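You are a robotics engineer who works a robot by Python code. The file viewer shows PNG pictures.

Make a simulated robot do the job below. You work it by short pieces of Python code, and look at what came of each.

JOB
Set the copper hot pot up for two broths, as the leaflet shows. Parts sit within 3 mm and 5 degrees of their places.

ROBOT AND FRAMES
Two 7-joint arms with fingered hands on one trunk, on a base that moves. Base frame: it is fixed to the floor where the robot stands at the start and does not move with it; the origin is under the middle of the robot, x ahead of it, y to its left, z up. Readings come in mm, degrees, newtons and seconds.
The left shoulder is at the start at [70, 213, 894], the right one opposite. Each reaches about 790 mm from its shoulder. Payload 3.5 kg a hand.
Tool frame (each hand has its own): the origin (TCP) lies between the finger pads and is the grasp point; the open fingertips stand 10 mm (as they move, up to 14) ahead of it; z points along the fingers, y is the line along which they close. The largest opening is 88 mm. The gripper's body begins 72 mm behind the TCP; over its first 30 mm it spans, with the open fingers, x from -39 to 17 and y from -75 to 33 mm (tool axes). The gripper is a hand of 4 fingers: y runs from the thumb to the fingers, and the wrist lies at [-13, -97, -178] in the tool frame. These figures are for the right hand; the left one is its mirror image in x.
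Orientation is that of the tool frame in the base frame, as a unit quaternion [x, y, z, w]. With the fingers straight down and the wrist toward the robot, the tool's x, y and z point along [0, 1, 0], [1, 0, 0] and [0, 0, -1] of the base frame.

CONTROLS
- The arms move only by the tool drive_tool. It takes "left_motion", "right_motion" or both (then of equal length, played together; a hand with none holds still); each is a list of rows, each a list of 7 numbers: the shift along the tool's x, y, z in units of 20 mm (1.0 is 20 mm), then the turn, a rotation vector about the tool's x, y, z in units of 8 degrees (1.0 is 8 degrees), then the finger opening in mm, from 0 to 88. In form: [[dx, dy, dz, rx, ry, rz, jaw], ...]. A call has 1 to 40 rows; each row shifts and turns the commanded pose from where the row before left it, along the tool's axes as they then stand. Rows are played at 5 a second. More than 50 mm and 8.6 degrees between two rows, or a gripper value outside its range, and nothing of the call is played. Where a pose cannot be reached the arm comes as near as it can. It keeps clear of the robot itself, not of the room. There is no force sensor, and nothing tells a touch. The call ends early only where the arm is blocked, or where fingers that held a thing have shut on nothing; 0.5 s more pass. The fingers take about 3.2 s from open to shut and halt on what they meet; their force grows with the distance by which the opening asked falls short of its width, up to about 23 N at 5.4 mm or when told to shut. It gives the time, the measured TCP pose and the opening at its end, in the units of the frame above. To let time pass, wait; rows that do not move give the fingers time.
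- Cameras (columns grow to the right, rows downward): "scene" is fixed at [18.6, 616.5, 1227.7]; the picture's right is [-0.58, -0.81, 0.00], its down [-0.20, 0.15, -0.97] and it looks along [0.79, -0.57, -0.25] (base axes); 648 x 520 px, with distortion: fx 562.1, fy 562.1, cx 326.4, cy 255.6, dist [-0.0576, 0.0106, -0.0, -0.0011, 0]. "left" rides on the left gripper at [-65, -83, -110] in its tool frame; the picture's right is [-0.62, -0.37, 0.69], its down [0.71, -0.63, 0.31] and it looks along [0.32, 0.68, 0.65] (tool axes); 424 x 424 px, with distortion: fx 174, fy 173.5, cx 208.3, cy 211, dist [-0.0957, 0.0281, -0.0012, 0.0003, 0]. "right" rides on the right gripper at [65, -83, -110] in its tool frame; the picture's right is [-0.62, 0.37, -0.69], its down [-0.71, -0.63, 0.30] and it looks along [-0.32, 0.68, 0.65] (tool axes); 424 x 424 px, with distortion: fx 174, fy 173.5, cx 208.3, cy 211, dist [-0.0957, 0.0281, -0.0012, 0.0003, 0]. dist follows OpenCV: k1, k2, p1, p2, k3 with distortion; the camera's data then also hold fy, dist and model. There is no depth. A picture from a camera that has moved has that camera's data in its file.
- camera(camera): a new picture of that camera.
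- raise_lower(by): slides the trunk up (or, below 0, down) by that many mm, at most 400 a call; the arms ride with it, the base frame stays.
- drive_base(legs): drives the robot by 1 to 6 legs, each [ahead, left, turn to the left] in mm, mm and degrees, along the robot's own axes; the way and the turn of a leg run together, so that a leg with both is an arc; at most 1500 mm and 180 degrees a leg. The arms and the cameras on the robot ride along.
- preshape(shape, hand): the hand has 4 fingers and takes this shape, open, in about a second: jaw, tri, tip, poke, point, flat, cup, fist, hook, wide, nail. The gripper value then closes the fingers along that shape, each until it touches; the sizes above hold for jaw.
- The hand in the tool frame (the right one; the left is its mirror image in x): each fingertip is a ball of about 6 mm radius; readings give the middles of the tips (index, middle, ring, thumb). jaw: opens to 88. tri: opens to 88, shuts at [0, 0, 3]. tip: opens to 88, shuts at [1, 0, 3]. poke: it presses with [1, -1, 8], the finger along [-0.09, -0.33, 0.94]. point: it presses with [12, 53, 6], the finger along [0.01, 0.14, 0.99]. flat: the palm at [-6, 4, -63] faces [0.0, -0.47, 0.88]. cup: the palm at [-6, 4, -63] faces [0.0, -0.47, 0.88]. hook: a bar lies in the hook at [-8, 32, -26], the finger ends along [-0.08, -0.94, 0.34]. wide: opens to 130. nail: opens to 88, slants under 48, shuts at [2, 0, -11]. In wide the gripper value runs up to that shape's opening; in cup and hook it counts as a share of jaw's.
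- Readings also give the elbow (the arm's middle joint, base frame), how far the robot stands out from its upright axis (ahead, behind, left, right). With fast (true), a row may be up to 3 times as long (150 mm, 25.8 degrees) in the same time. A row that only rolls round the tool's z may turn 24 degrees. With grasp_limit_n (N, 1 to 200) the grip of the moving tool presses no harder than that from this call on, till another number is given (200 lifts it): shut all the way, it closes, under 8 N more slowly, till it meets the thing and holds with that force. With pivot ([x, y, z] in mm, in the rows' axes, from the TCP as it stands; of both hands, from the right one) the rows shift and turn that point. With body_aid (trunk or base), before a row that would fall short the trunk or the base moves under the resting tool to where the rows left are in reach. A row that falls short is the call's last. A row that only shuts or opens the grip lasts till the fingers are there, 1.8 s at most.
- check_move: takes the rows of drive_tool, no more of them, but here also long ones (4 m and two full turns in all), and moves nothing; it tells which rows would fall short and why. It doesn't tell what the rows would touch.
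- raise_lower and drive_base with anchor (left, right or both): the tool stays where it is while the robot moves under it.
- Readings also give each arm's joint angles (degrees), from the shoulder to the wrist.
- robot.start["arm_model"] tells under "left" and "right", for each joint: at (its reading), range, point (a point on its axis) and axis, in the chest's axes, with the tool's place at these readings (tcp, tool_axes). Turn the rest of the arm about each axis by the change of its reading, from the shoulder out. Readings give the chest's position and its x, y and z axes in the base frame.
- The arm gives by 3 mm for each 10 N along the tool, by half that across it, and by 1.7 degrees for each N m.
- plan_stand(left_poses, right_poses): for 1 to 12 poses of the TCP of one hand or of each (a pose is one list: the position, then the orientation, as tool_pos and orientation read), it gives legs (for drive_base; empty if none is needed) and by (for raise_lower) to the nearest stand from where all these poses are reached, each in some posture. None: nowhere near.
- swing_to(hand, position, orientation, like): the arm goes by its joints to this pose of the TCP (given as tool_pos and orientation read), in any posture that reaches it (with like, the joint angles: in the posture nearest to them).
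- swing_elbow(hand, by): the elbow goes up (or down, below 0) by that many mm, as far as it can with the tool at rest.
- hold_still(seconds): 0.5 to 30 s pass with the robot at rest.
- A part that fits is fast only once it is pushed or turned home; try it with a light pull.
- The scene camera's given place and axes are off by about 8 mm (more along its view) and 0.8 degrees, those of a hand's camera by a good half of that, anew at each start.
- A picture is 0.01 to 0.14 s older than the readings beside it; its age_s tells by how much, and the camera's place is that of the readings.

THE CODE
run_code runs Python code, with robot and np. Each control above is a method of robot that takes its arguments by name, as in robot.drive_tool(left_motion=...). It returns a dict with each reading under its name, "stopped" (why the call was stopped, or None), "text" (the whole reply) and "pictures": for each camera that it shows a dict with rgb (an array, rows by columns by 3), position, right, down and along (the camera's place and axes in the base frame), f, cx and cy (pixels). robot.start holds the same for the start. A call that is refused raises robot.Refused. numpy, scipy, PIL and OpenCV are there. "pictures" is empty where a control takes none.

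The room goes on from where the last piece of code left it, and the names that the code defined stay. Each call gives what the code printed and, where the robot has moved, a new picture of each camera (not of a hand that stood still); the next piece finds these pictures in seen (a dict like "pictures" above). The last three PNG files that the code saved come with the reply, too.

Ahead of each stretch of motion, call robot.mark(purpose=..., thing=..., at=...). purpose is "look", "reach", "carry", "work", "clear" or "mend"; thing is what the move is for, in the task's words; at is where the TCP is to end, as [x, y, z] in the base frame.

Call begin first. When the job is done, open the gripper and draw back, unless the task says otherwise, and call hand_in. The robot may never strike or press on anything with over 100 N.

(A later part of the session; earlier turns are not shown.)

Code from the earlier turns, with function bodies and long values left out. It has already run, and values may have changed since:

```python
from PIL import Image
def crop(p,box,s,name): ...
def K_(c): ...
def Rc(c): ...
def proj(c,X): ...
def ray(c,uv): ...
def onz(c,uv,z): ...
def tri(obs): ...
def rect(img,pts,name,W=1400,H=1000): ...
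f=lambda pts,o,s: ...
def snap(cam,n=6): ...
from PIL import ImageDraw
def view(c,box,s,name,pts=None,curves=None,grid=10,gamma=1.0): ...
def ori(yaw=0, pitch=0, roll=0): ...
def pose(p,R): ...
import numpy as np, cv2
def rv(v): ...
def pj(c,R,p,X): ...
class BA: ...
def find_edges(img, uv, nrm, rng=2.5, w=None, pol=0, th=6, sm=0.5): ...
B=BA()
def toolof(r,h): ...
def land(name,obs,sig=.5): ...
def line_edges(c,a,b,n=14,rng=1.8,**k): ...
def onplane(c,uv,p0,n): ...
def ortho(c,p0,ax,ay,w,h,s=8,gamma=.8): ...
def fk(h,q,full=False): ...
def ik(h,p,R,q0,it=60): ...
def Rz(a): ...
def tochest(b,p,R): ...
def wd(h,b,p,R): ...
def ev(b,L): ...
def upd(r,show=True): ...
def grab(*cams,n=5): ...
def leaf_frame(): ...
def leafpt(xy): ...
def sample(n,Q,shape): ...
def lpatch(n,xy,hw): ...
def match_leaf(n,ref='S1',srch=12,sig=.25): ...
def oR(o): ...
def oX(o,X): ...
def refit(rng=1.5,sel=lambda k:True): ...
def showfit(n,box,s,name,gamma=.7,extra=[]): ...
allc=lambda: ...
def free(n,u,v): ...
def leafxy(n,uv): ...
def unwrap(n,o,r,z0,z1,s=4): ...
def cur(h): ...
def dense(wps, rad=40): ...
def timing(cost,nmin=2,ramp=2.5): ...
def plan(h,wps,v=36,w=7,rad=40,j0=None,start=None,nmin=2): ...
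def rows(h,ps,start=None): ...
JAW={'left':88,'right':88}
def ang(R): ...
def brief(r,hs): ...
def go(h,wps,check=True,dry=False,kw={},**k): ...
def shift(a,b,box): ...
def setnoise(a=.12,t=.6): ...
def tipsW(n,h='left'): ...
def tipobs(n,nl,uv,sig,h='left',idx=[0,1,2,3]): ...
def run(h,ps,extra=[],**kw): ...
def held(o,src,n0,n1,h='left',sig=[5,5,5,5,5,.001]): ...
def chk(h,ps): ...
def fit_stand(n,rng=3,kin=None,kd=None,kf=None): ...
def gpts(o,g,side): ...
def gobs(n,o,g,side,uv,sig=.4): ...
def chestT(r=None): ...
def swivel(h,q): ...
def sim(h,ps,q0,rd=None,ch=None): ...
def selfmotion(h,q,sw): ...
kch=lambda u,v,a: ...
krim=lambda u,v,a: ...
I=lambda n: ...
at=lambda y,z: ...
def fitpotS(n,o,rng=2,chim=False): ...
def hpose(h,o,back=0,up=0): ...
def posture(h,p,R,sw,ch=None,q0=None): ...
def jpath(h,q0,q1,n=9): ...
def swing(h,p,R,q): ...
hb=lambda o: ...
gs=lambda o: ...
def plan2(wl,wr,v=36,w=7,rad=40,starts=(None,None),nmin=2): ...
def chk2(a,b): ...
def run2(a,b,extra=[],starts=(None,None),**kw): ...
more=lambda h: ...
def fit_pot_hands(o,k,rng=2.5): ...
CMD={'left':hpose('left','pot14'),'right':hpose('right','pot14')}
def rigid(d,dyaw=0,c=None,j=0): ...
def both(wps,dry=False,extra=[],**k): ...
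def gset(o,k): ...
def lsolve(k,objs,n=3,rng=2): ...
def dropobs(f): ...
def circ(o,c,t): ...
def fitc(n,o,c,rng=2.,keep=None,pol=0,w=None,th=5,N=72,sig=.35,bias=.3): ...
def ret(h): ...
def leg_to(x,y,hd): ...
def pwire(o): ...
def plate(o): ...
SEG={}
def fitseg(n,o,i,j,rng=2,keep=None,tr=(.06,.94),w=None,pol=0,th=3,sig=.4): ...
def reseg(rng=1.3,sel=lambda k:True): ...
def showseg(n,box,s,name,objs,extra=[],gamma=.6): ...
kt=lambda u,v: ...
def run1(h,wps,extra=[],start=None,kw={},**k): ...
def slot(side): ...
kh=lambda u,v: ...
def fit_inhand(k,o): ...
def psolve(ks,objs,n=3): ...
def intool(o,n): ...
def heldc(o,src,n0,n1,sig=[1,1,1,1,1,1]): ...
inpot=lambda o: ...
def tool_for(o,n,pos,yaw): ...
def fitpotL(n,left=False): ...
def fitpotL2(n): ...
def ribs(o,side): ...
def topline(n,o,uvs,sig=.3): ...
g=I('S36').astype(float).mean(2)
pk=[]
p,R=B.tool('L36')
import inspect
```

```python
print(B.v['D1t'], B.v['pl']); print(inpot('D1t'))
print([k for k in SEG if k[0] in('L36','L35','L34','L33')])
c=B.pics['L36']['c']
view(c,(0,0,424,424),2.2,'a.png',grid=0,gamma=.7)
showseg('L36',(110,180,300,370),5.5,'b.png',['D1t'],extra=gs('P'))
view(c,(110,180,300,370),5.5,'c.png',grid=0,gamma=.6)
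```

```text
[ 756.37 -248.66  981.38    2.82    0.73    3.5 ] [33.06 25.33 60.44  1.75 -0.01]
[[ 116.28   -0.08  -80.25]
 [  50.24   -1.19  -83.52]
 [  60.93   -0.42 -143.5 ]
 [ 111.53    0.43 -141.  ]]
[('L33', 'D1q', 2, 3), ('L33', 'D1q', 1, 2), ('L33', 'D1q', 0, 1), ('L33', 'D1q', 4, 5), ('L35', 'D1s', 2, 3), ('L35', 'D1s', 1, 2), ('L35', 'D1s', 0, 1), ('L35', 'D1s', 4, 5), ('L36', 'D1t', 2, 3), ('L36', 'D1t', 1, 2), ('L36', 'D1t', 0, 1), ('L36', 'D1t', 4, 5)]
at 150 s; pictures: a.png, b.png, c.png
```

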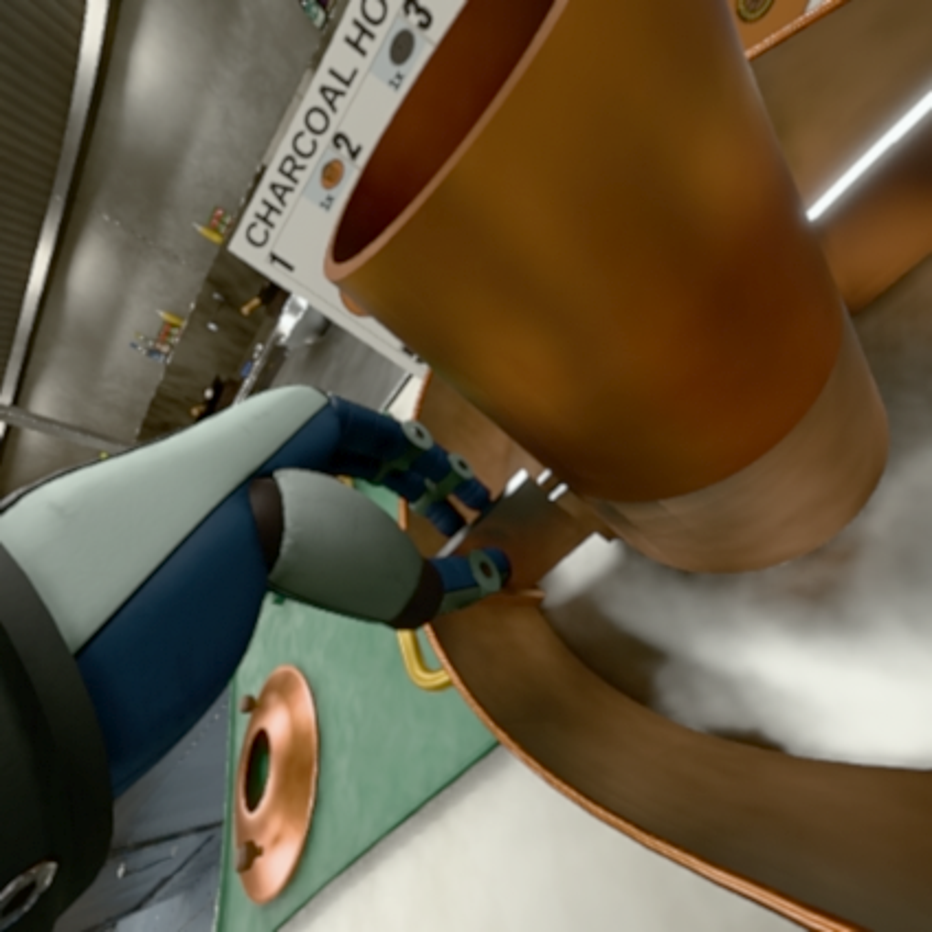

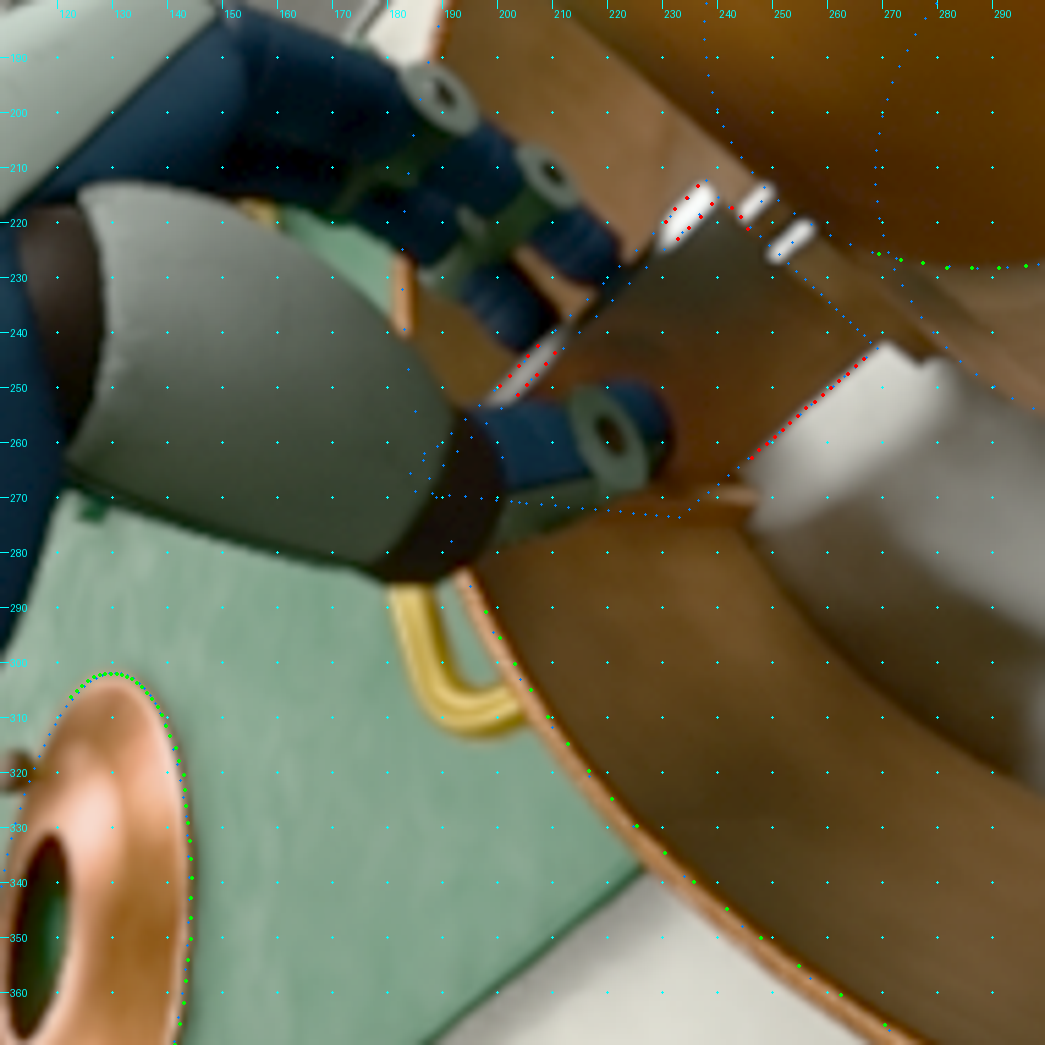

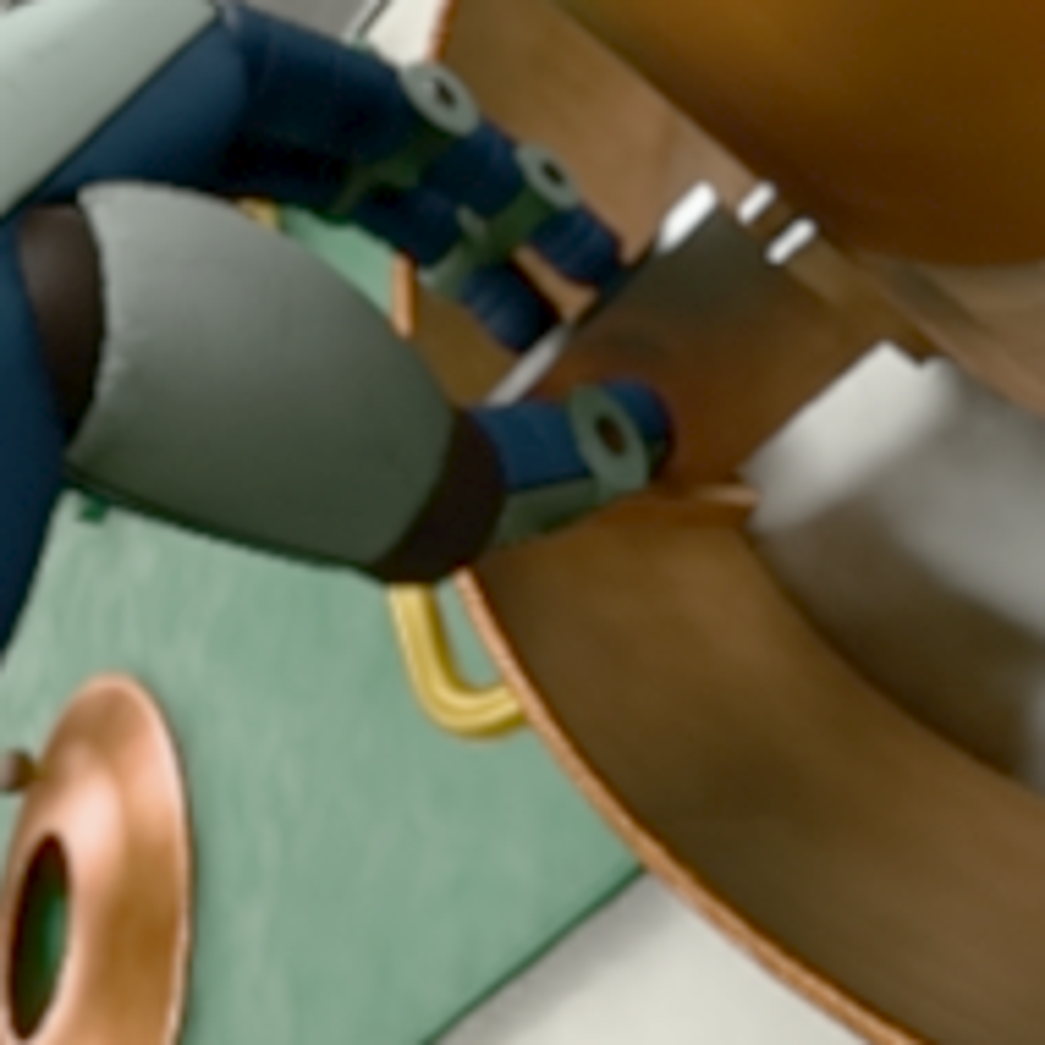

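```python
print([n for n in B.pics if int(n[1:])>=28])
print(B.v['gw'],B.v['gc'])
ims=[]
for n in ['L32','L33','L34','L35','L36']:
    if n not in B.pics: continue
    u,v=B.proj(n,oX('P',[53,0,-115]))[0]
    box=(int(u-40),int(v-40),int(u+40),int(v+40)); print(n,box,B.tool(n)[0], (B.Rp(n)[1]-B.v['P'][:3])@oR('P'))
    view(B.cam(n),box,8,'t.png',gamma=.55); ims.append(Image.open('t.png').copy())
W=Image.new('RGB',(640*3,640*2))
for i,im in enumerate(ims): W.paste(im,(640*(i%3),640*(i//3)))
W.save('a.png')
import os; os.remove('t.png')
```

```text
['S28', 'L28', 'S29', 'L29', 'S30', 'L30', 'S31', 'L31', 'S32', 'L32', 'S33', 'L33', 'S34', 'L34', 'S35', 'L35', 'S36', 'L36']
[111.55   4.44 -97.3 ] [ 49.48   4.5  -97.25]
L32 (-94, 225, -14, 305) [1042.2   231.04  939.92] [ 482.21 -233.31  -20.2 ]
L33 (241, 202, 321, 282) [ 757.16 -252.05 1026.59] [14.21 79.53 62.93]
L34 (224, 192, 304, 272) [ 755.92 -249.87  985.85] [21.06 83.69 23.87]
L35 (209, 186, 289, 266) [ 757.15 -251.12  964.29] [19.98 83.11 -0.81]
L36 (219, 188, 299, 268) [ 757.45 -249.36  976.34] [20.35 81.12 13.41]
at 150 s; pictures: a.png
```

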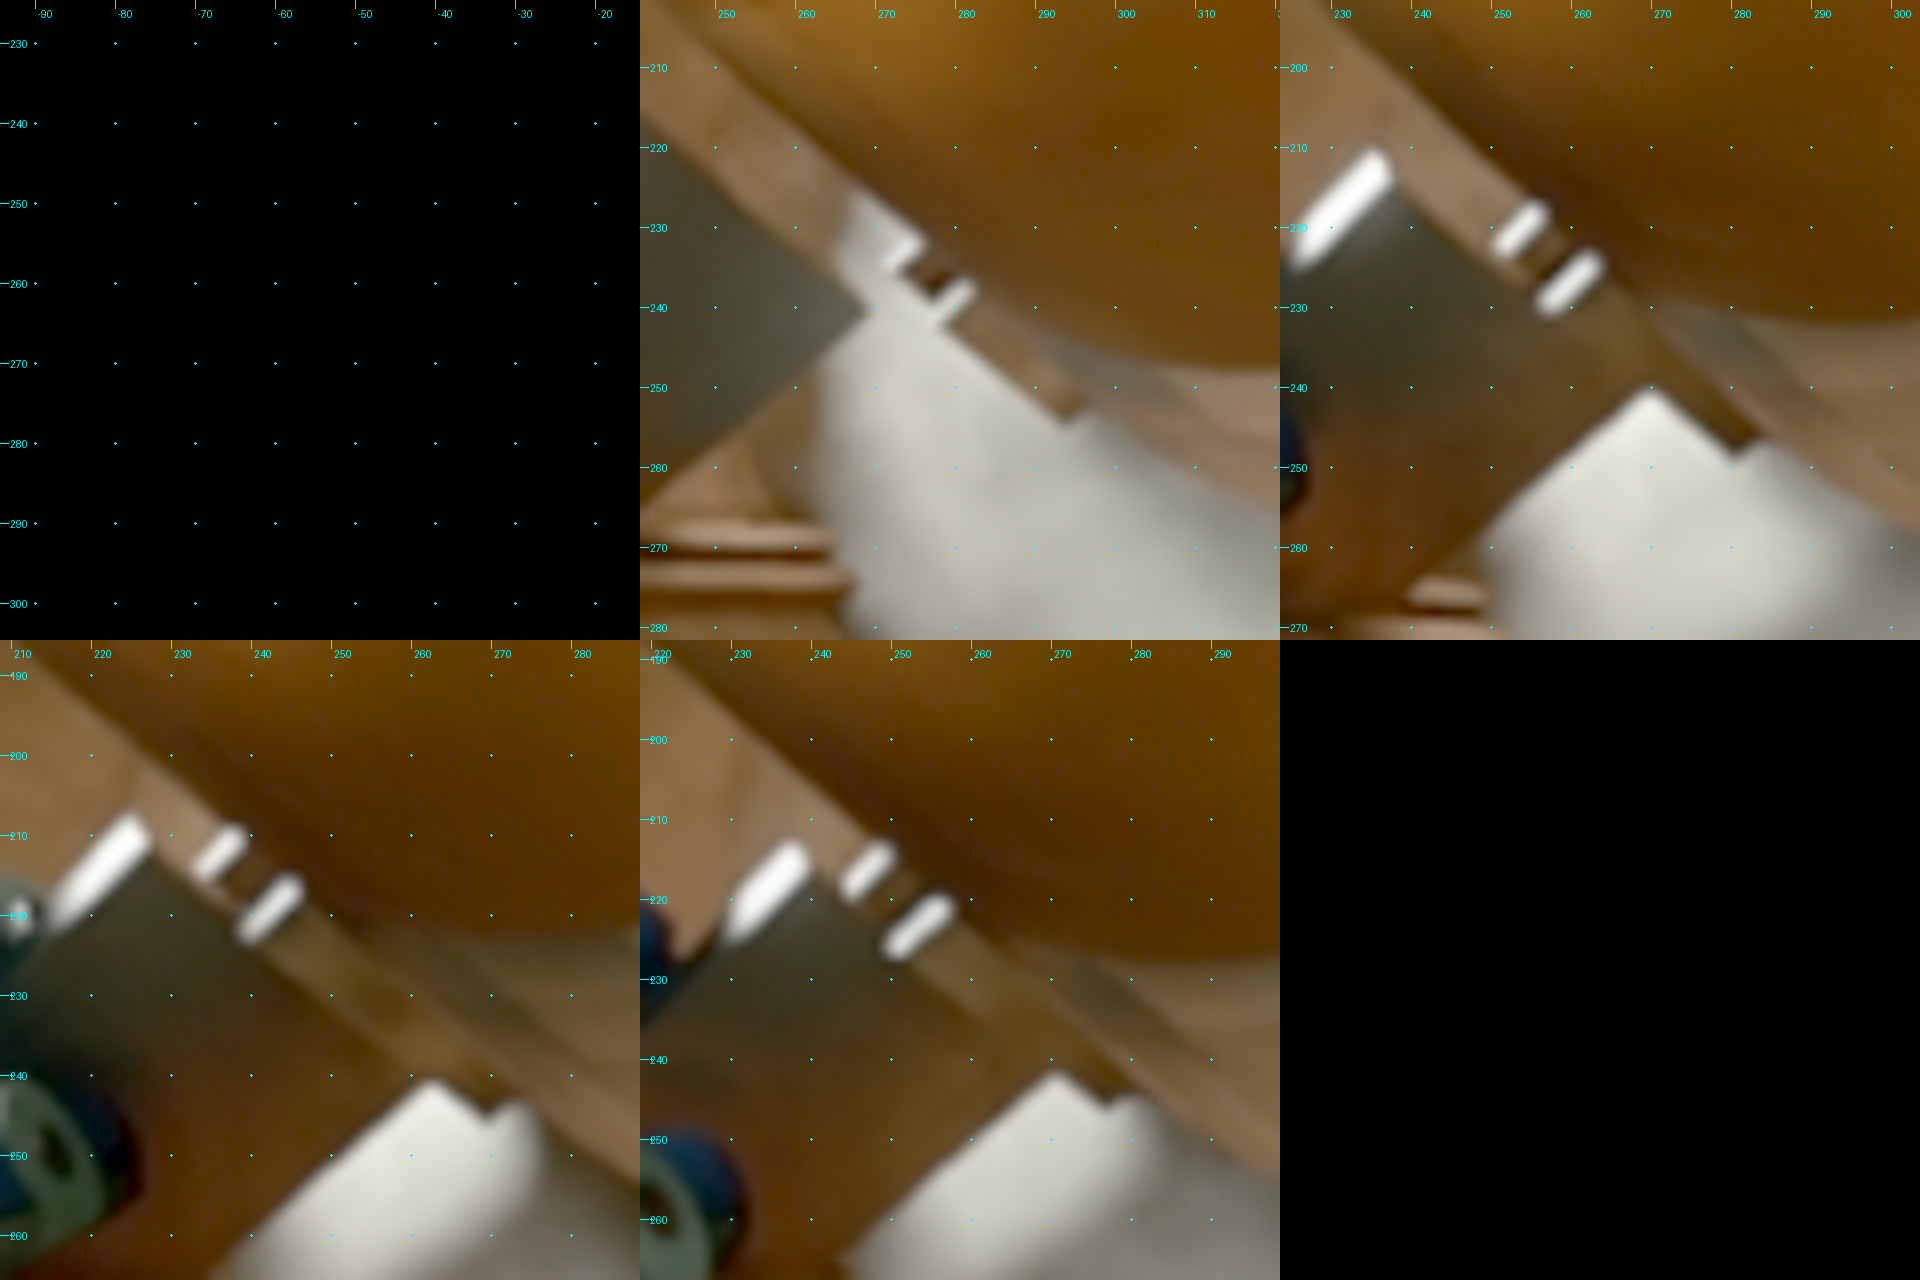

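```python
robot.mark(purpose='mend',thing='second divider',at=[756,-251,962])
r=run('left',[],[0],grasp_limit_n=10)
grab('scene','left')
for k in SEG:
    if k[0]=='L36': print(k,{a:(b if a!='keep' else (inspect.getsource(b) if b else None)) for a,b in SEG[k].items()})
def fitdiv(n,o,src,n0,moved=True):
    fitpotL2(n); psolve([int(n[1:])],[],2)
    if moved: heldc(o,src,n0,n,sig=[2,2,2,2,2,2])
    else: B.add(o,B.v[src].copy(),[2,2,2,2,2,2])
    for k in [k for k in SEG if k[0]=='L36']: fitseg(n,o,k[2],k[3],**SEG[k])
    psolve([int(n[1:])],[o],3); print(inpot(o)); p,R=B.tool(n); print('pinch',(p+R@[0,0,3]-B.v['P'][:3])@oR('P'),ang(R))
fitdiv('L37','D1u','D1t','L36',False)
showseg('L37',(170,190,300,300),8,'a.png',['D1u'],extra=gs('P'))
view(B.cam('L37'),(170,190,300,300),8,'b.png',gamma=.6)
view(B.cam('L36'),(170,190,300,300),8,'c.png',gamma=.6)
```

```text
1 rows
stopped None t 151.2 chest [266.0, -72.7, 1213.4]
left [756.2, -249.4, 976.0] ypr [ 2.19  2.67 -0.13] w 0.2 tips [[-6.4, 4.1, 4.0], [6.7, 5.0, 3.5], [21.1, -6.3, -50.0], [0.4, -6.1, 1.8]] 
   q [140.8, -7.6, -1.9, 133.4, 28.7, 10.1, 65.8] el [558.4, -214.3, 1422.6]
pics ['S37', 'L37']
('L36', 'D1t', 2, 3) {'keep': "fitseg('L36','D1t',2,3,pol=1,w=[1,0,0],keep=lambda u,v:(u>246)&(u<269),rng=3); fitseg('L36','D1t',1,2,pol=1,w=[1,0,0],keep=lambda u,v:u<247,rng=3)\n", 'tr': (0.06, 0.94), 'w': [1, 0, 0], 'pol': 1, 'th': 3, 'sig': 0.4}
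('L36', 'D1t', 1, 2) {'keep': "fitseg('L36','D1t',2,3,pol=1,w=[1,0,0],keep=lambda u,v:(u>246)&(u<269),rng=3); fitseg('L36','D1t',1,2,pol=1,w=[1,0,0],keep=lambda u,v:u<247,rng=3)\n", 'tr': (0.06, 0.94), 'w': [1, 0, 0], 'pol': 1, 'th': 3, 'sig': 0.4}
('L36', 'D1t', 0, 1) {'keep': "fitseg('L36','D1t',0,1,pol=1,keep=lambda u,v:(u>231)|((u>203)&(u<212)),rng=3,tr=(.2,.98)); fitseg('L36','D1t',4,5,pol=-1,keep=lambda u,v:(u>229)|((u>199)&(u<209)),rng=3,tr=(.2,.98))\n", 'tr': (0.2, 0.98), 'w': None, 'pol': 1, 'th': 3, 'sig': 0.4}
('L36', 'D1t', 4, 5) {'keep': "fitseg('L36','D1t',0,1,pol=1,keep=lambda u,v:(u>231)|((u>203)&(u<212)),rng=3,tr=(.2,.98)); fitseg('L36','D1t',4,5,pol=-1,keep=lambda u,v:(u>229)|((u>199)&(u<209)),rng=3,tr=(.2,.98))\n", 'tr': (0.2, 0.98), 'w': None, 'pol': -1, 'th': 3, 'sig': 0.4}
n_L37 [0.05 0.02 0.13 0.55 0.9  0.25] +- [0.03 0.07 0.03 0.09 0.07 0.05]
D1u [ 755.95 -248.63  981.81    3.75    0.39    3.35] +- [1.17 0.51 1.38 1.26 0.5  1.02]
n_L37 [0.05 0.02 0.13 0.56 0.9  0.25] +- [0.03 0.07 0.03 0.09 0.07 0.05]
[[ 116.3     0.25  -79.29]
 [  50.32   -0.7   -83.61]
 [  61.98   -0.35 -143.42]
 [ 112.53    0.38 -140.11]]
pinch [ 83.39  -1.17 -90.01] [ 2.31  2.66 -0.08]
at 151 s; pictures: scene, left, a.png, b.png, c.png
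```

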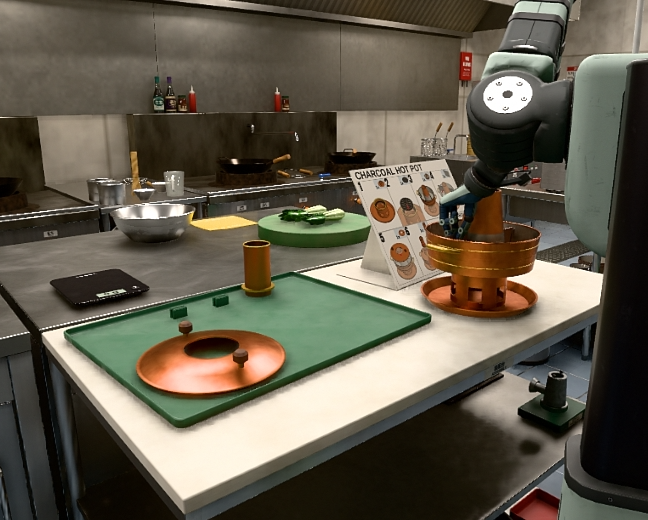

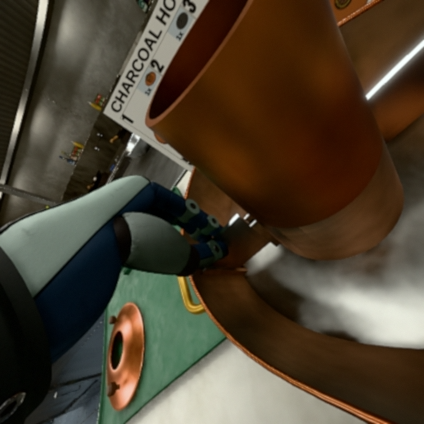

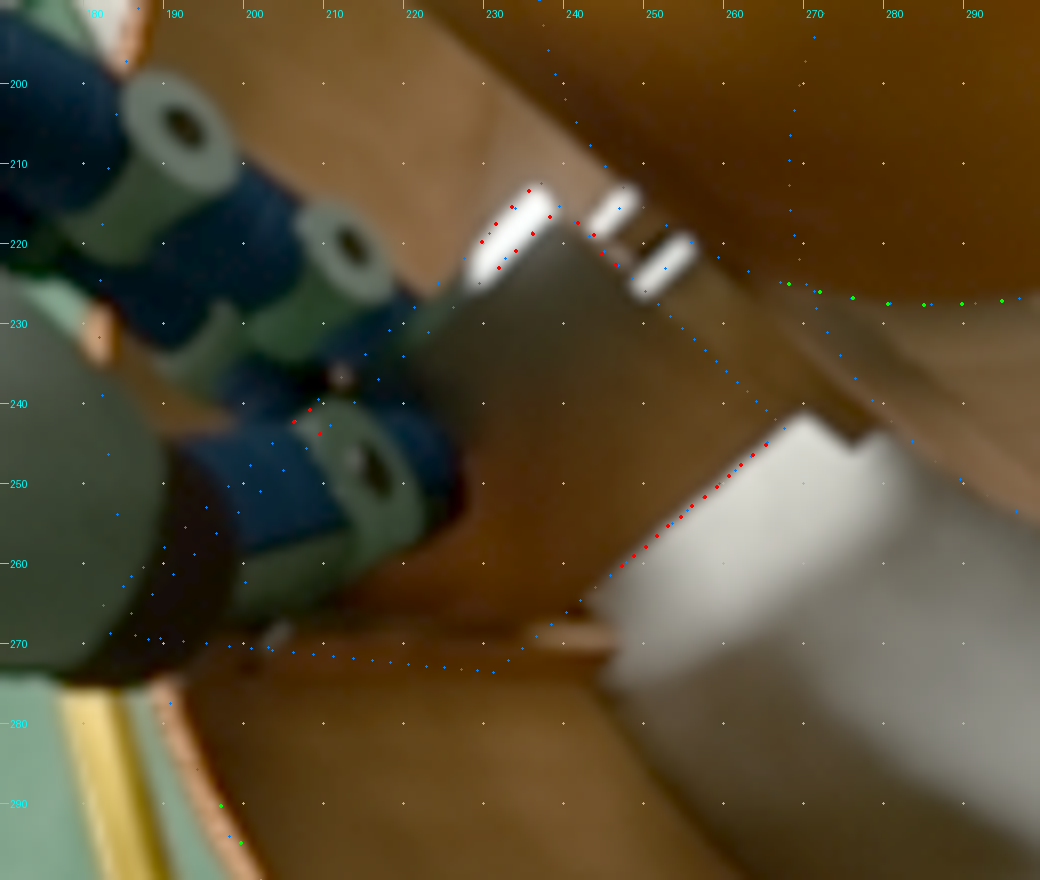

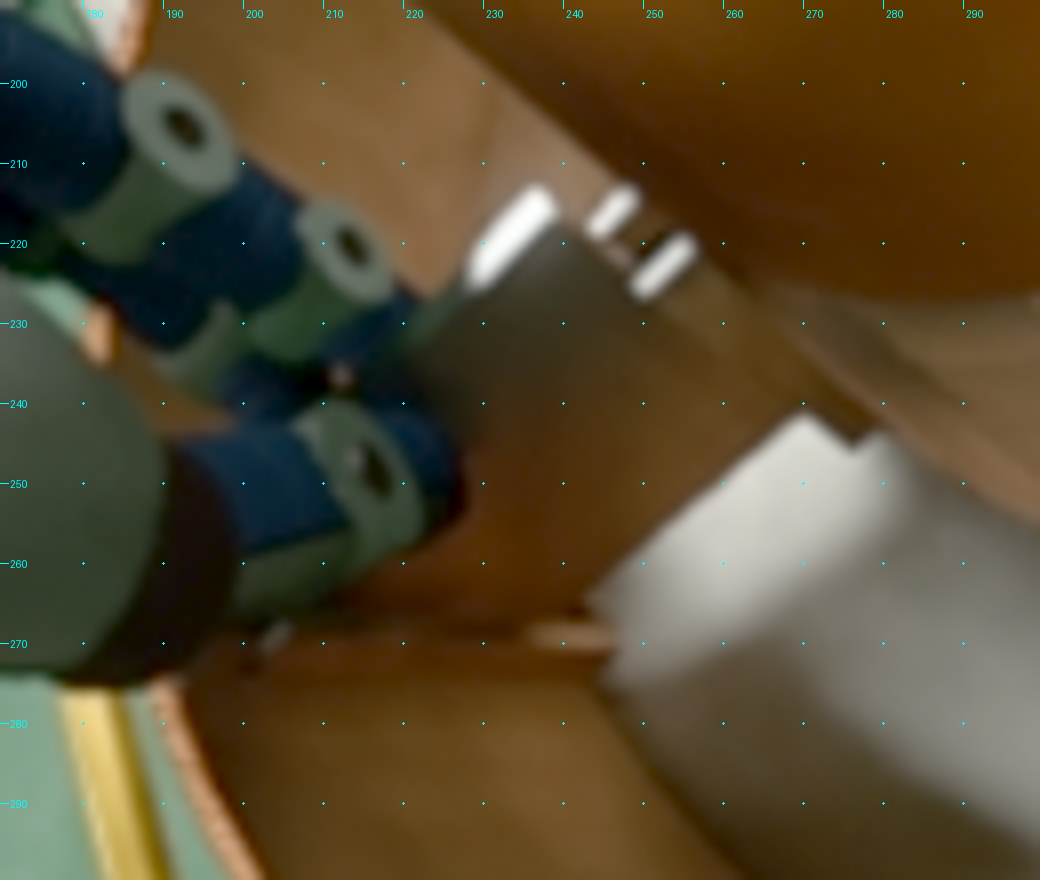

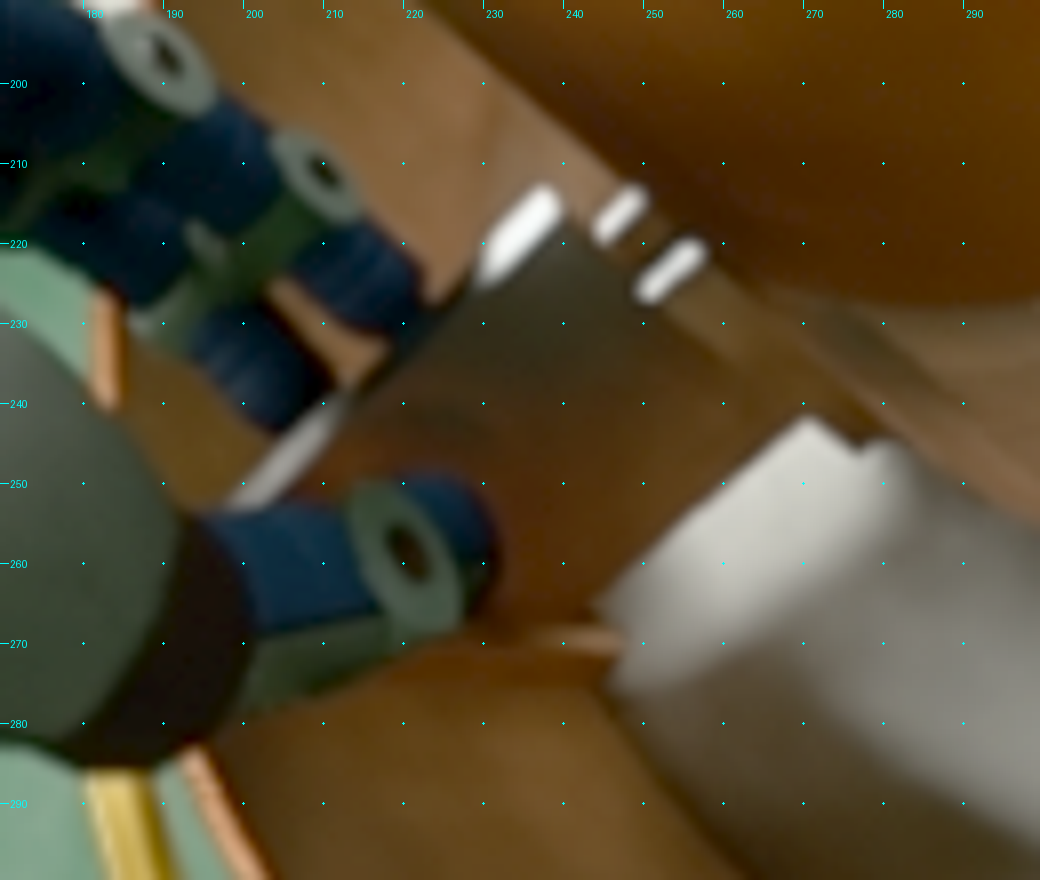

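```python
p0,R0=CMD['left']; RP=oR('P')
def steps(ds,jaw=0,Rs=None,**kw):
    p0,R0=CMD['left']; ps=[(p0+RP@np.array(d,float),R0 if Rs is None else Rs[i],jaw) for i,d in enumerate(ds)]
    rw=rows('left',ps,(p0,R0)); r=upd(robot.drive_tool(left_motion=rw,**kw),False); CMD['left']=ps[-1][:2]; JAW['left']=jaw; brief(r,['left'])
steps([[-1.2,0,2.5],[-2.6,0,3],[-2.8,-.6,3],[-3,-1.2,3],[-3.1,-1.7,3]])
grab('scene','left')
SEG[('L36','D1t',0,1)]['keep']=lambda u,v:u>230; SEG[('L36','D1t',4,5)]['keep']=lambda u,v:u>228
fitdiv('L38','D1v','D1u','L37')
showseg('L38',(170,190,300,300),8,'a.png',['D1v'],extra=gs('P'))
view(B.cam('L38'),(170,190,300,300),8,'b.png',gamma=.6)
```

```text
stopped None t 152.4 chest [265.0, -71.5, 1213.5]
left [758.9, -250.8, 978.7] ypr [ 2.51  2.59 -0.06] w 0.2 tips [[-8.5, 2.6, 3.9], [7.0, 3.8, 3.2], [21.1, -4.2, -54.7], [1.4, -7.6, 1.6]] 
   q [141.2, -7.7, -1.9, 132.9, 28.6, 9.1, 65.4] el [558.1, -214.7, 1424.6]
pics ['S38', 'L38']
n_L38 [ 0.05 -0.    0.12  0.47 -0.02  0.34] +- [0.03 0.07 0.03 0.09 0.07 0.06]
D1v [ 755.18 -249.66  984.95    3.71    0.45    2.52] +- [1.16 0.53 1.43 1.56 0.55 1.03]
n_L38 [ 0.05 -0.    0.12  0.47 -0.02  0.33] +- [0.03 0.07 0.03 0.09 0.07 0.06]
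[[ 115.31    0.58  -76.18]
 [  49.32    0.6   -80.46]
 [  60.94    0.89 -140.27]
 [ 111.5     0.88 -136.99]]
pinch [ 80.97  -3.68 -87.22] [ 2.63  2.6  -0.  ]
at 152 s; pictures: scene, a.png, b.png
```

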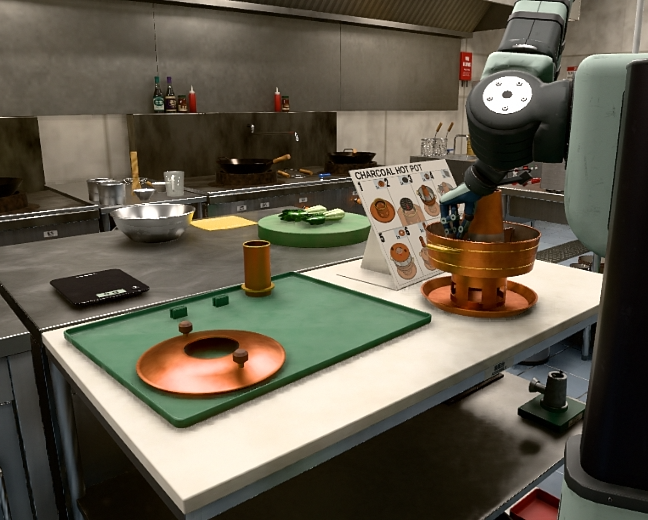

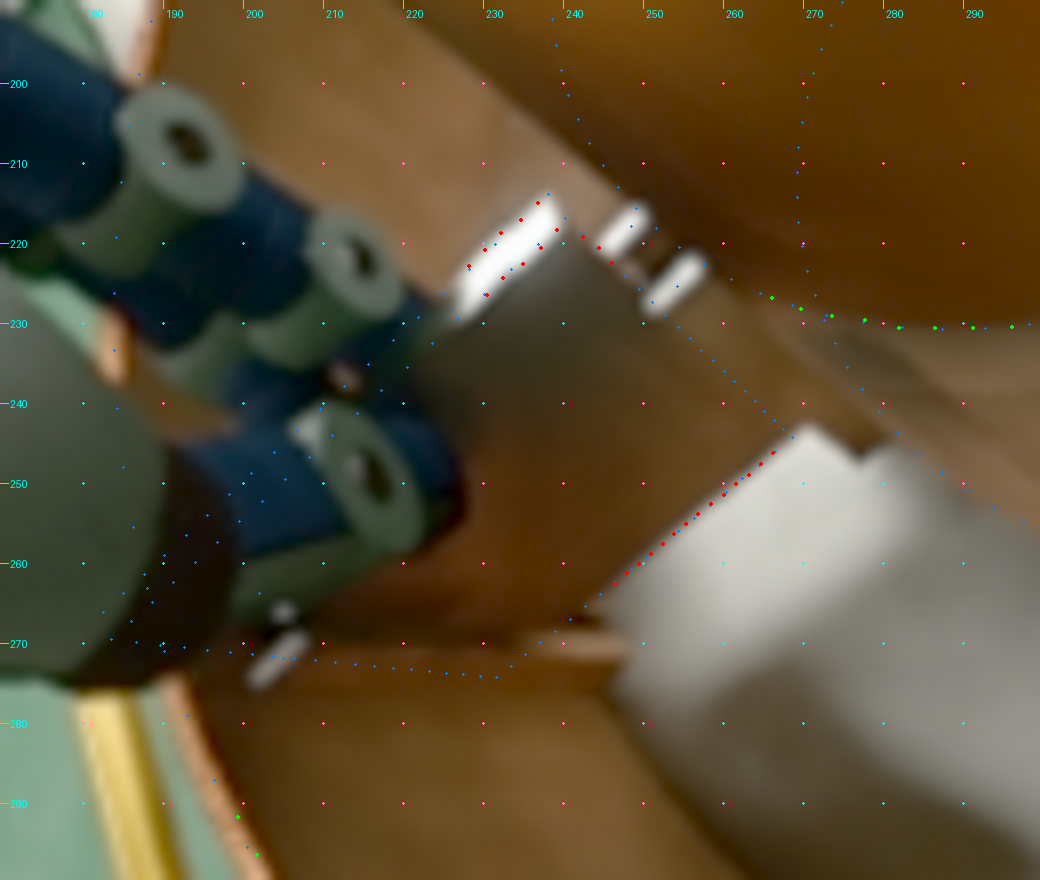

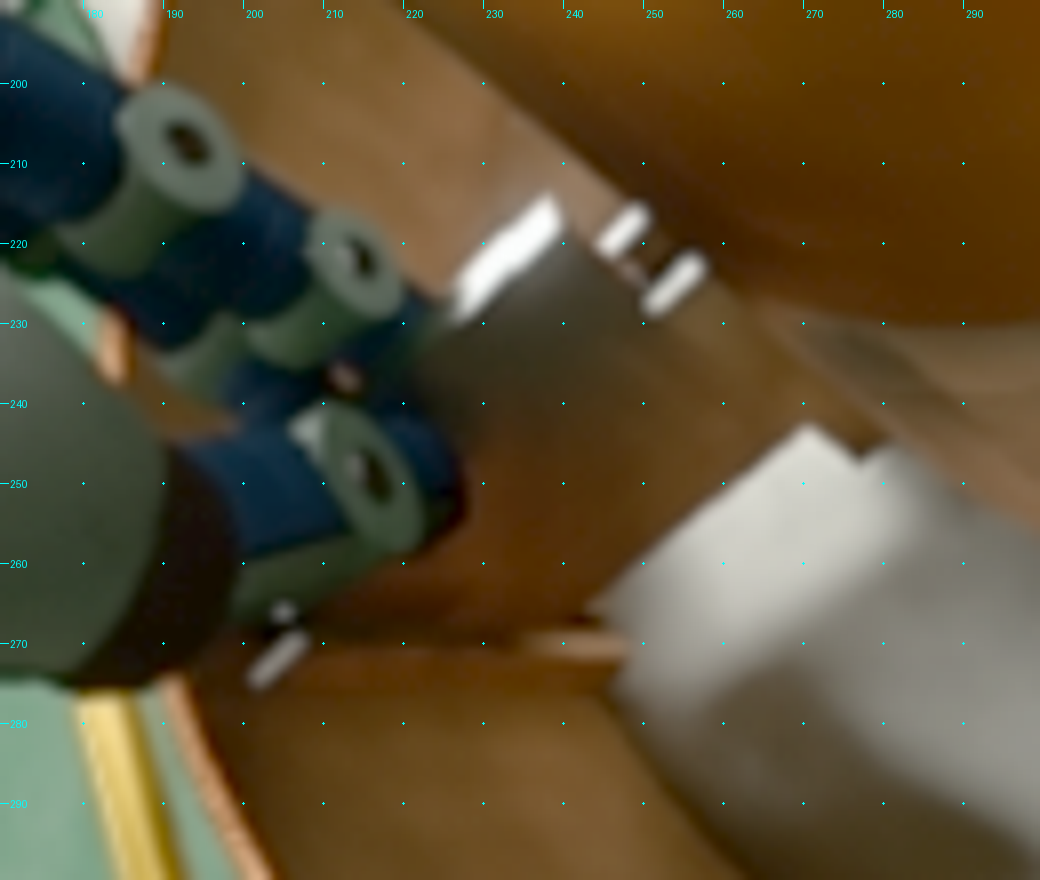

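```python
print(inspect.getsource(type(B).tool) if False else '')
for n in ['L34','L35','L36','L37','L38']:
    R_,p_=B.Rp(n); p,R=B.tool(n)
    print(n,'cam',(p_-B.v['P'][:3])@oR('P'),'pinch',(p+R@[0,0,3]-B.v['P'][:3])@oR('P'),'ribs',B.proj(n,gpts('P','gc',1)).ravel(), B.proj(n,gpts('P','gw',1)).ravel())
    a=B.pics[n]['c']['rgb'].astype(float)[:,:,2]
    out=[]
    for u,v in B.proj(n,gpts('P','gc',1)):
        from scipy import ndimage as ndi
        lab,_=ndi.label(a>110); best=None
        ys,xs=np.nonzero(lab); k=np.argmin((xs-u)**2+(ys-v)**2); m=ndi.binary_dilation(lab==lab[ys[k],xs[k]]); w=np.clip(a-60,0,None)*m
        out.append(np.array(ndi.center_of_mass(w))[::-1])
    print('    seen',np.ravel(out))
ims=[]
for n in ['L33','L34','L35','L36','L37','L38']:
    u,v=B.proj(n,oX('P',[108,0,-120]))[0]
    box=(int(u-40),int(v-25),int(u+40),int(v+25))
    view(B.cam(n),box,8,'a.png',gamma=.45); ims.append(Image.open('a.png').copy())
W=Image.new('RGB',(640*2,400*3))
for i,im in enumerate(ims): W.paste(im,(640*(i%2),400*(i//2)))
W.save('a.png')
```

```text
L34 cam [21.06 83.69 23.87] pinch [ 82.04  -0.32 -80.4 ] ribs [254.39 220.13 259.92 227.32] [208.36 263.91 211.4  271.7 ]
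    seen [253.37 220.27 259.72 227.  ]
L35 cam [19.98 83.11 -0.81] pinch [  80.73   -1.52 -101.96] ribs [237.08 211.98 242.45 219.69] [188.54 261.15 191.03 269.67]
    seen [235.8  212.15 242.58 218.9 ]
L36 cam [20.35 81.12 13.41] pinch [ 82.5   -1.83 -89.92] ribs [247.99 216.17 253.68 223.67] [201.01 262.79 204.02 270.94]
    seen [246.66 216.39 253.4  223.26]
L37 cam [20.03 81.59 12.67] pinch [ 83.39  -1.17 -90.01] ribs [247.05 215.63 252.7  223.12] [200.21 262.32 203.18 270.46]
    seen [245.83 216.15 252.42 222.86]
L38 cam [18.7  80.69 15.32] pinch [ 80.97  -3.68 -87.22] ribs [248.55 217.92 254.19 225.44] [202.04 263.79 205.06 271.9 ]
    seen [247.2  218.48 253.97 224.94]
at 152 s; pictures: a.png
```

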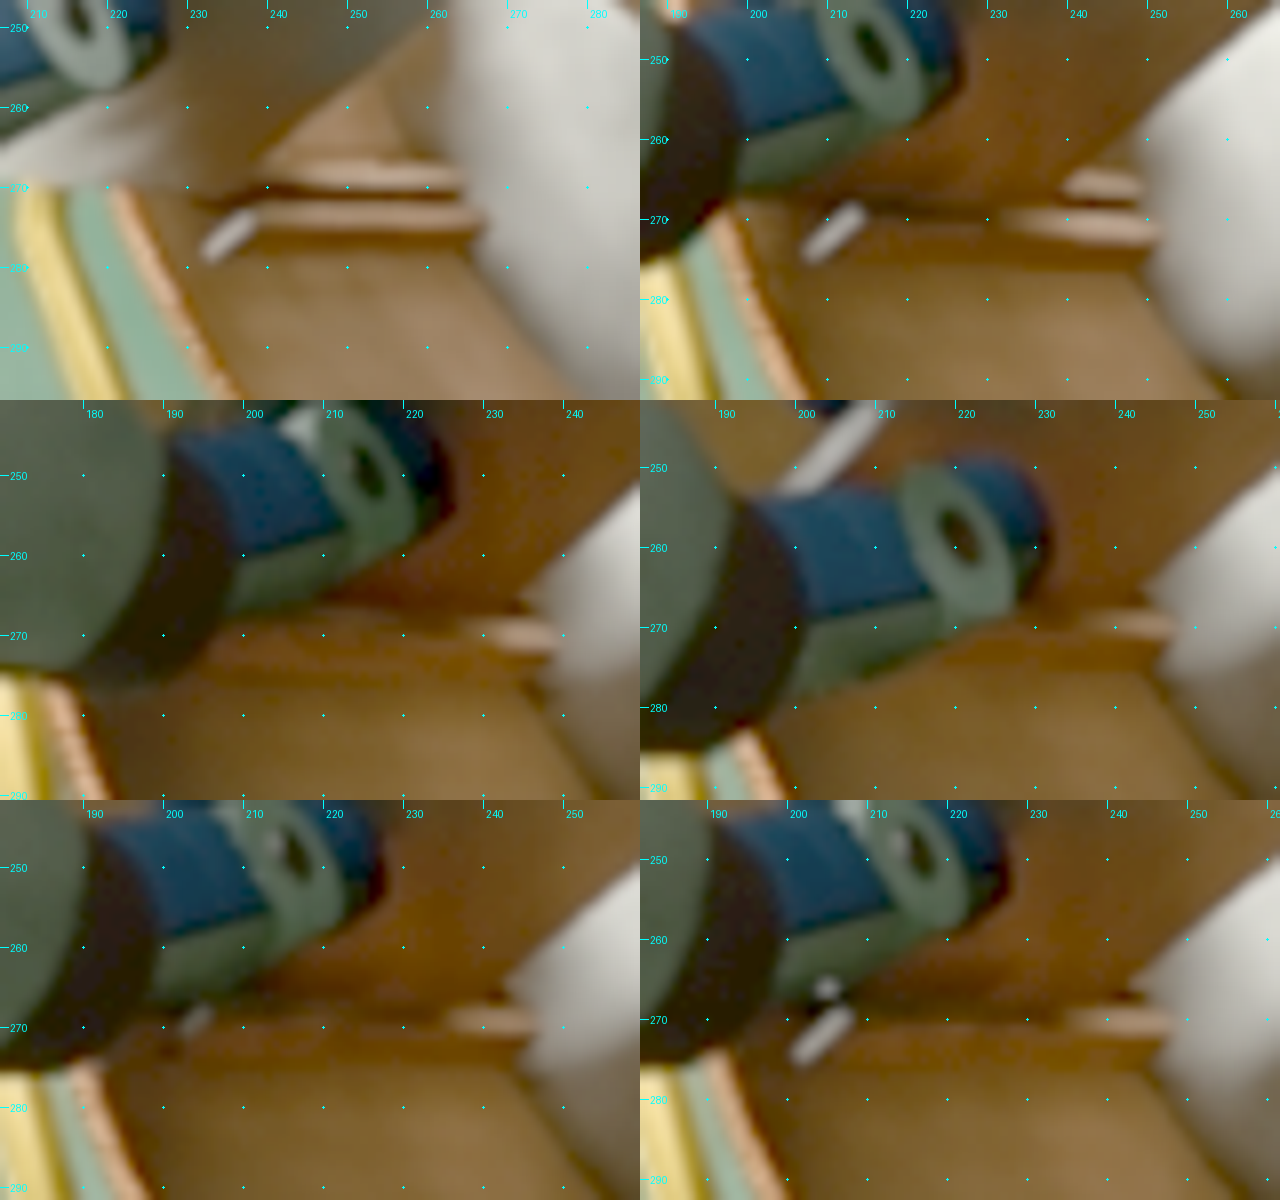

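```python
import cv2
def rect(n,y=1.7,r0=40,r1=125,h0=-70,h1=-165,s=7,gamma=.5):
    rr,hh=np.meshgrid(np.arange(r0,r1,1/s),np.arange(h0,h1,-1/s)); X=oX('P',np.c_[rr.ravel(),np.full(rr.size,y),hh.ravel()]); uv=B.proj(n,X).reshape(*rr.shape,2).astype(np.float32)
    a=cv2.remap(B.pics[n]['c']['rgb'],uv[...,0],uv[...,1],cv2.INTER_CUBIC); im=Image.fromarray((255*(a/255.)**gamma).astype(np.uint8)); d=ImageDraw.Draw(im)
    for r_ in range(r0,r1,5):
        if r_%10==0: d.text(((r_-r0)*s,0),str(r_),fill=(0,255,255))
        for h_ in range(h0,h1,-5):
            x,y_=(r_-r0)*s,(h0-h_)*s; d.ellipse([x-1,y_-1,x+1,y_+1],fill=(0,255,255))
            if r_==r0 and h_%10==0: d.text((2,y_),str(h_),fill=(0,255,255))
    d.text((300,12),n,fill=(255,255,0)); return im
ims=[rect(n) for n in ['L33','L34','L35','L36','L37','L38']]
w,h=ims[0].size; W=Image.new('RGB',(w*3,h*2))
for i,im in enumerate(ims): W.paste(im,(w*(i%3),h*(i//3)))
W.save('a.png')
```

```text
at 152 s; pictures: a.png
```

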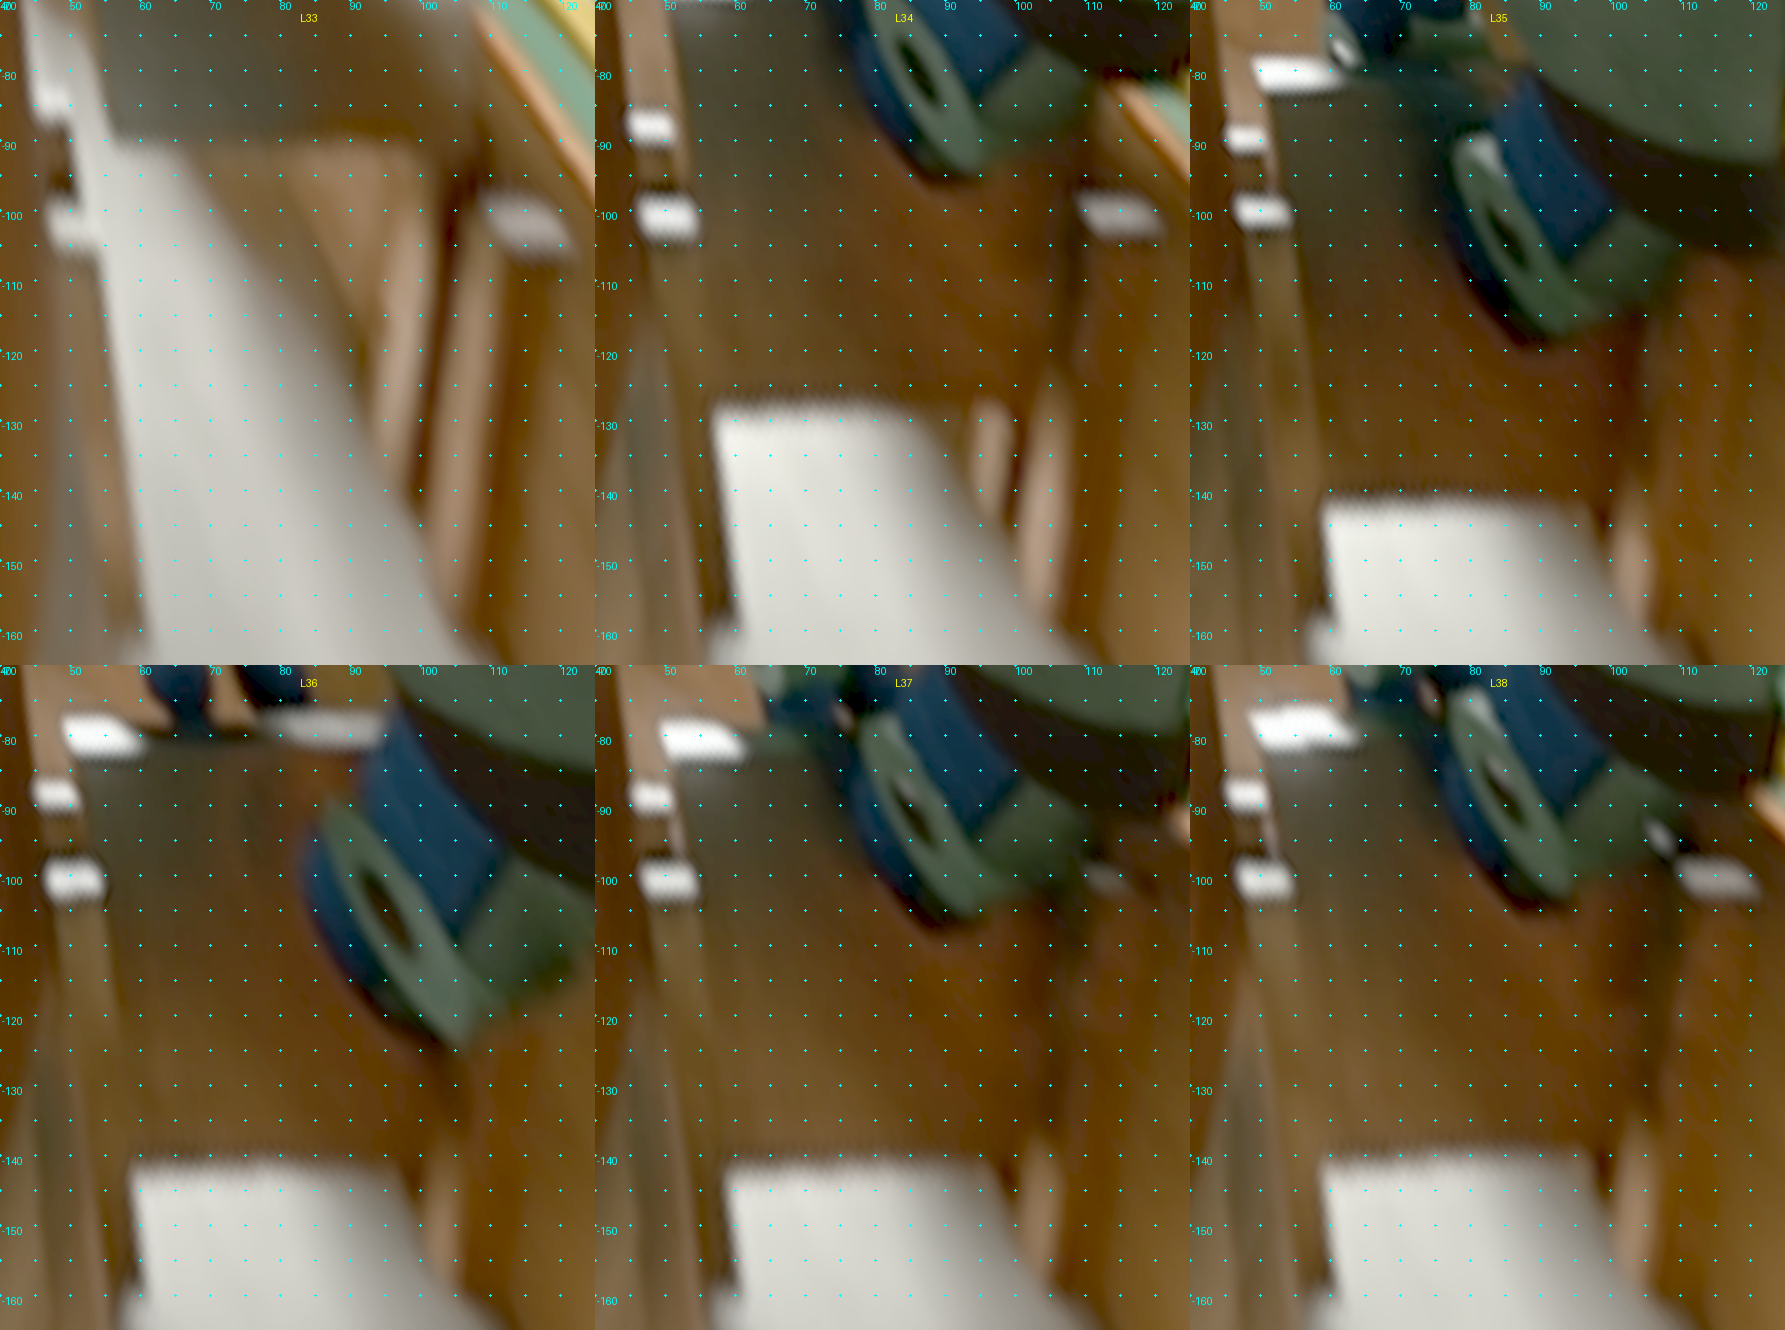

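```python
p0,R0=CMD['left']
ds=[[.8,-.4,.5],[.8,-.8,1],[.6,-1.2,1]]; Rs=[Rz(a)@R0 for a in(1,2,3)]
steps(ds,Rs=Rs)
grab('scene','left'); n='L39'
fitpotL2(n); psolve([39],[],2); print('cam',(B.Rp(n)[1]-B.v['P'][:3])@oR('P'))
def rects(ns,f='a.png',**k):
    ims=[rect(n,**k) for n in ns]; w,h=ims[0].size; W=Image.new('RGB',(w*len(ns),h))
    for i,im in enumerate(ims): W.paste(im,(w*i,0))
    W.save(f)
rects(['L37','L38','L39'])
```

```text
stopped None t 153.5 chest [265.5, -74.0, 1213.6]
left [760.2, -253.8, 981.0] ypr [ 5.1   3.07 -0.14] w 0.2 tips [[-8.5, 2.6, 3.9], [7.0, 3.8, 3.2], [21.1, -4.2, -54.7], [-0.6, -6.9, 1.7]] 
   q [141.2, -8.3, -1.5, 131.9, 29.5, 6.6, 67.8] el [555.3, -215.7, 1424.3]
pics ['S39', 'L39']
n_L39 [0.17 0.11 0.04 0.03 1.23 0.85] +- [0.03 0.07 0.03 0.09 0.06 0.06]
cam [12.72 76.56 17.39]
at 153 s; pictures: scene, a.png
```

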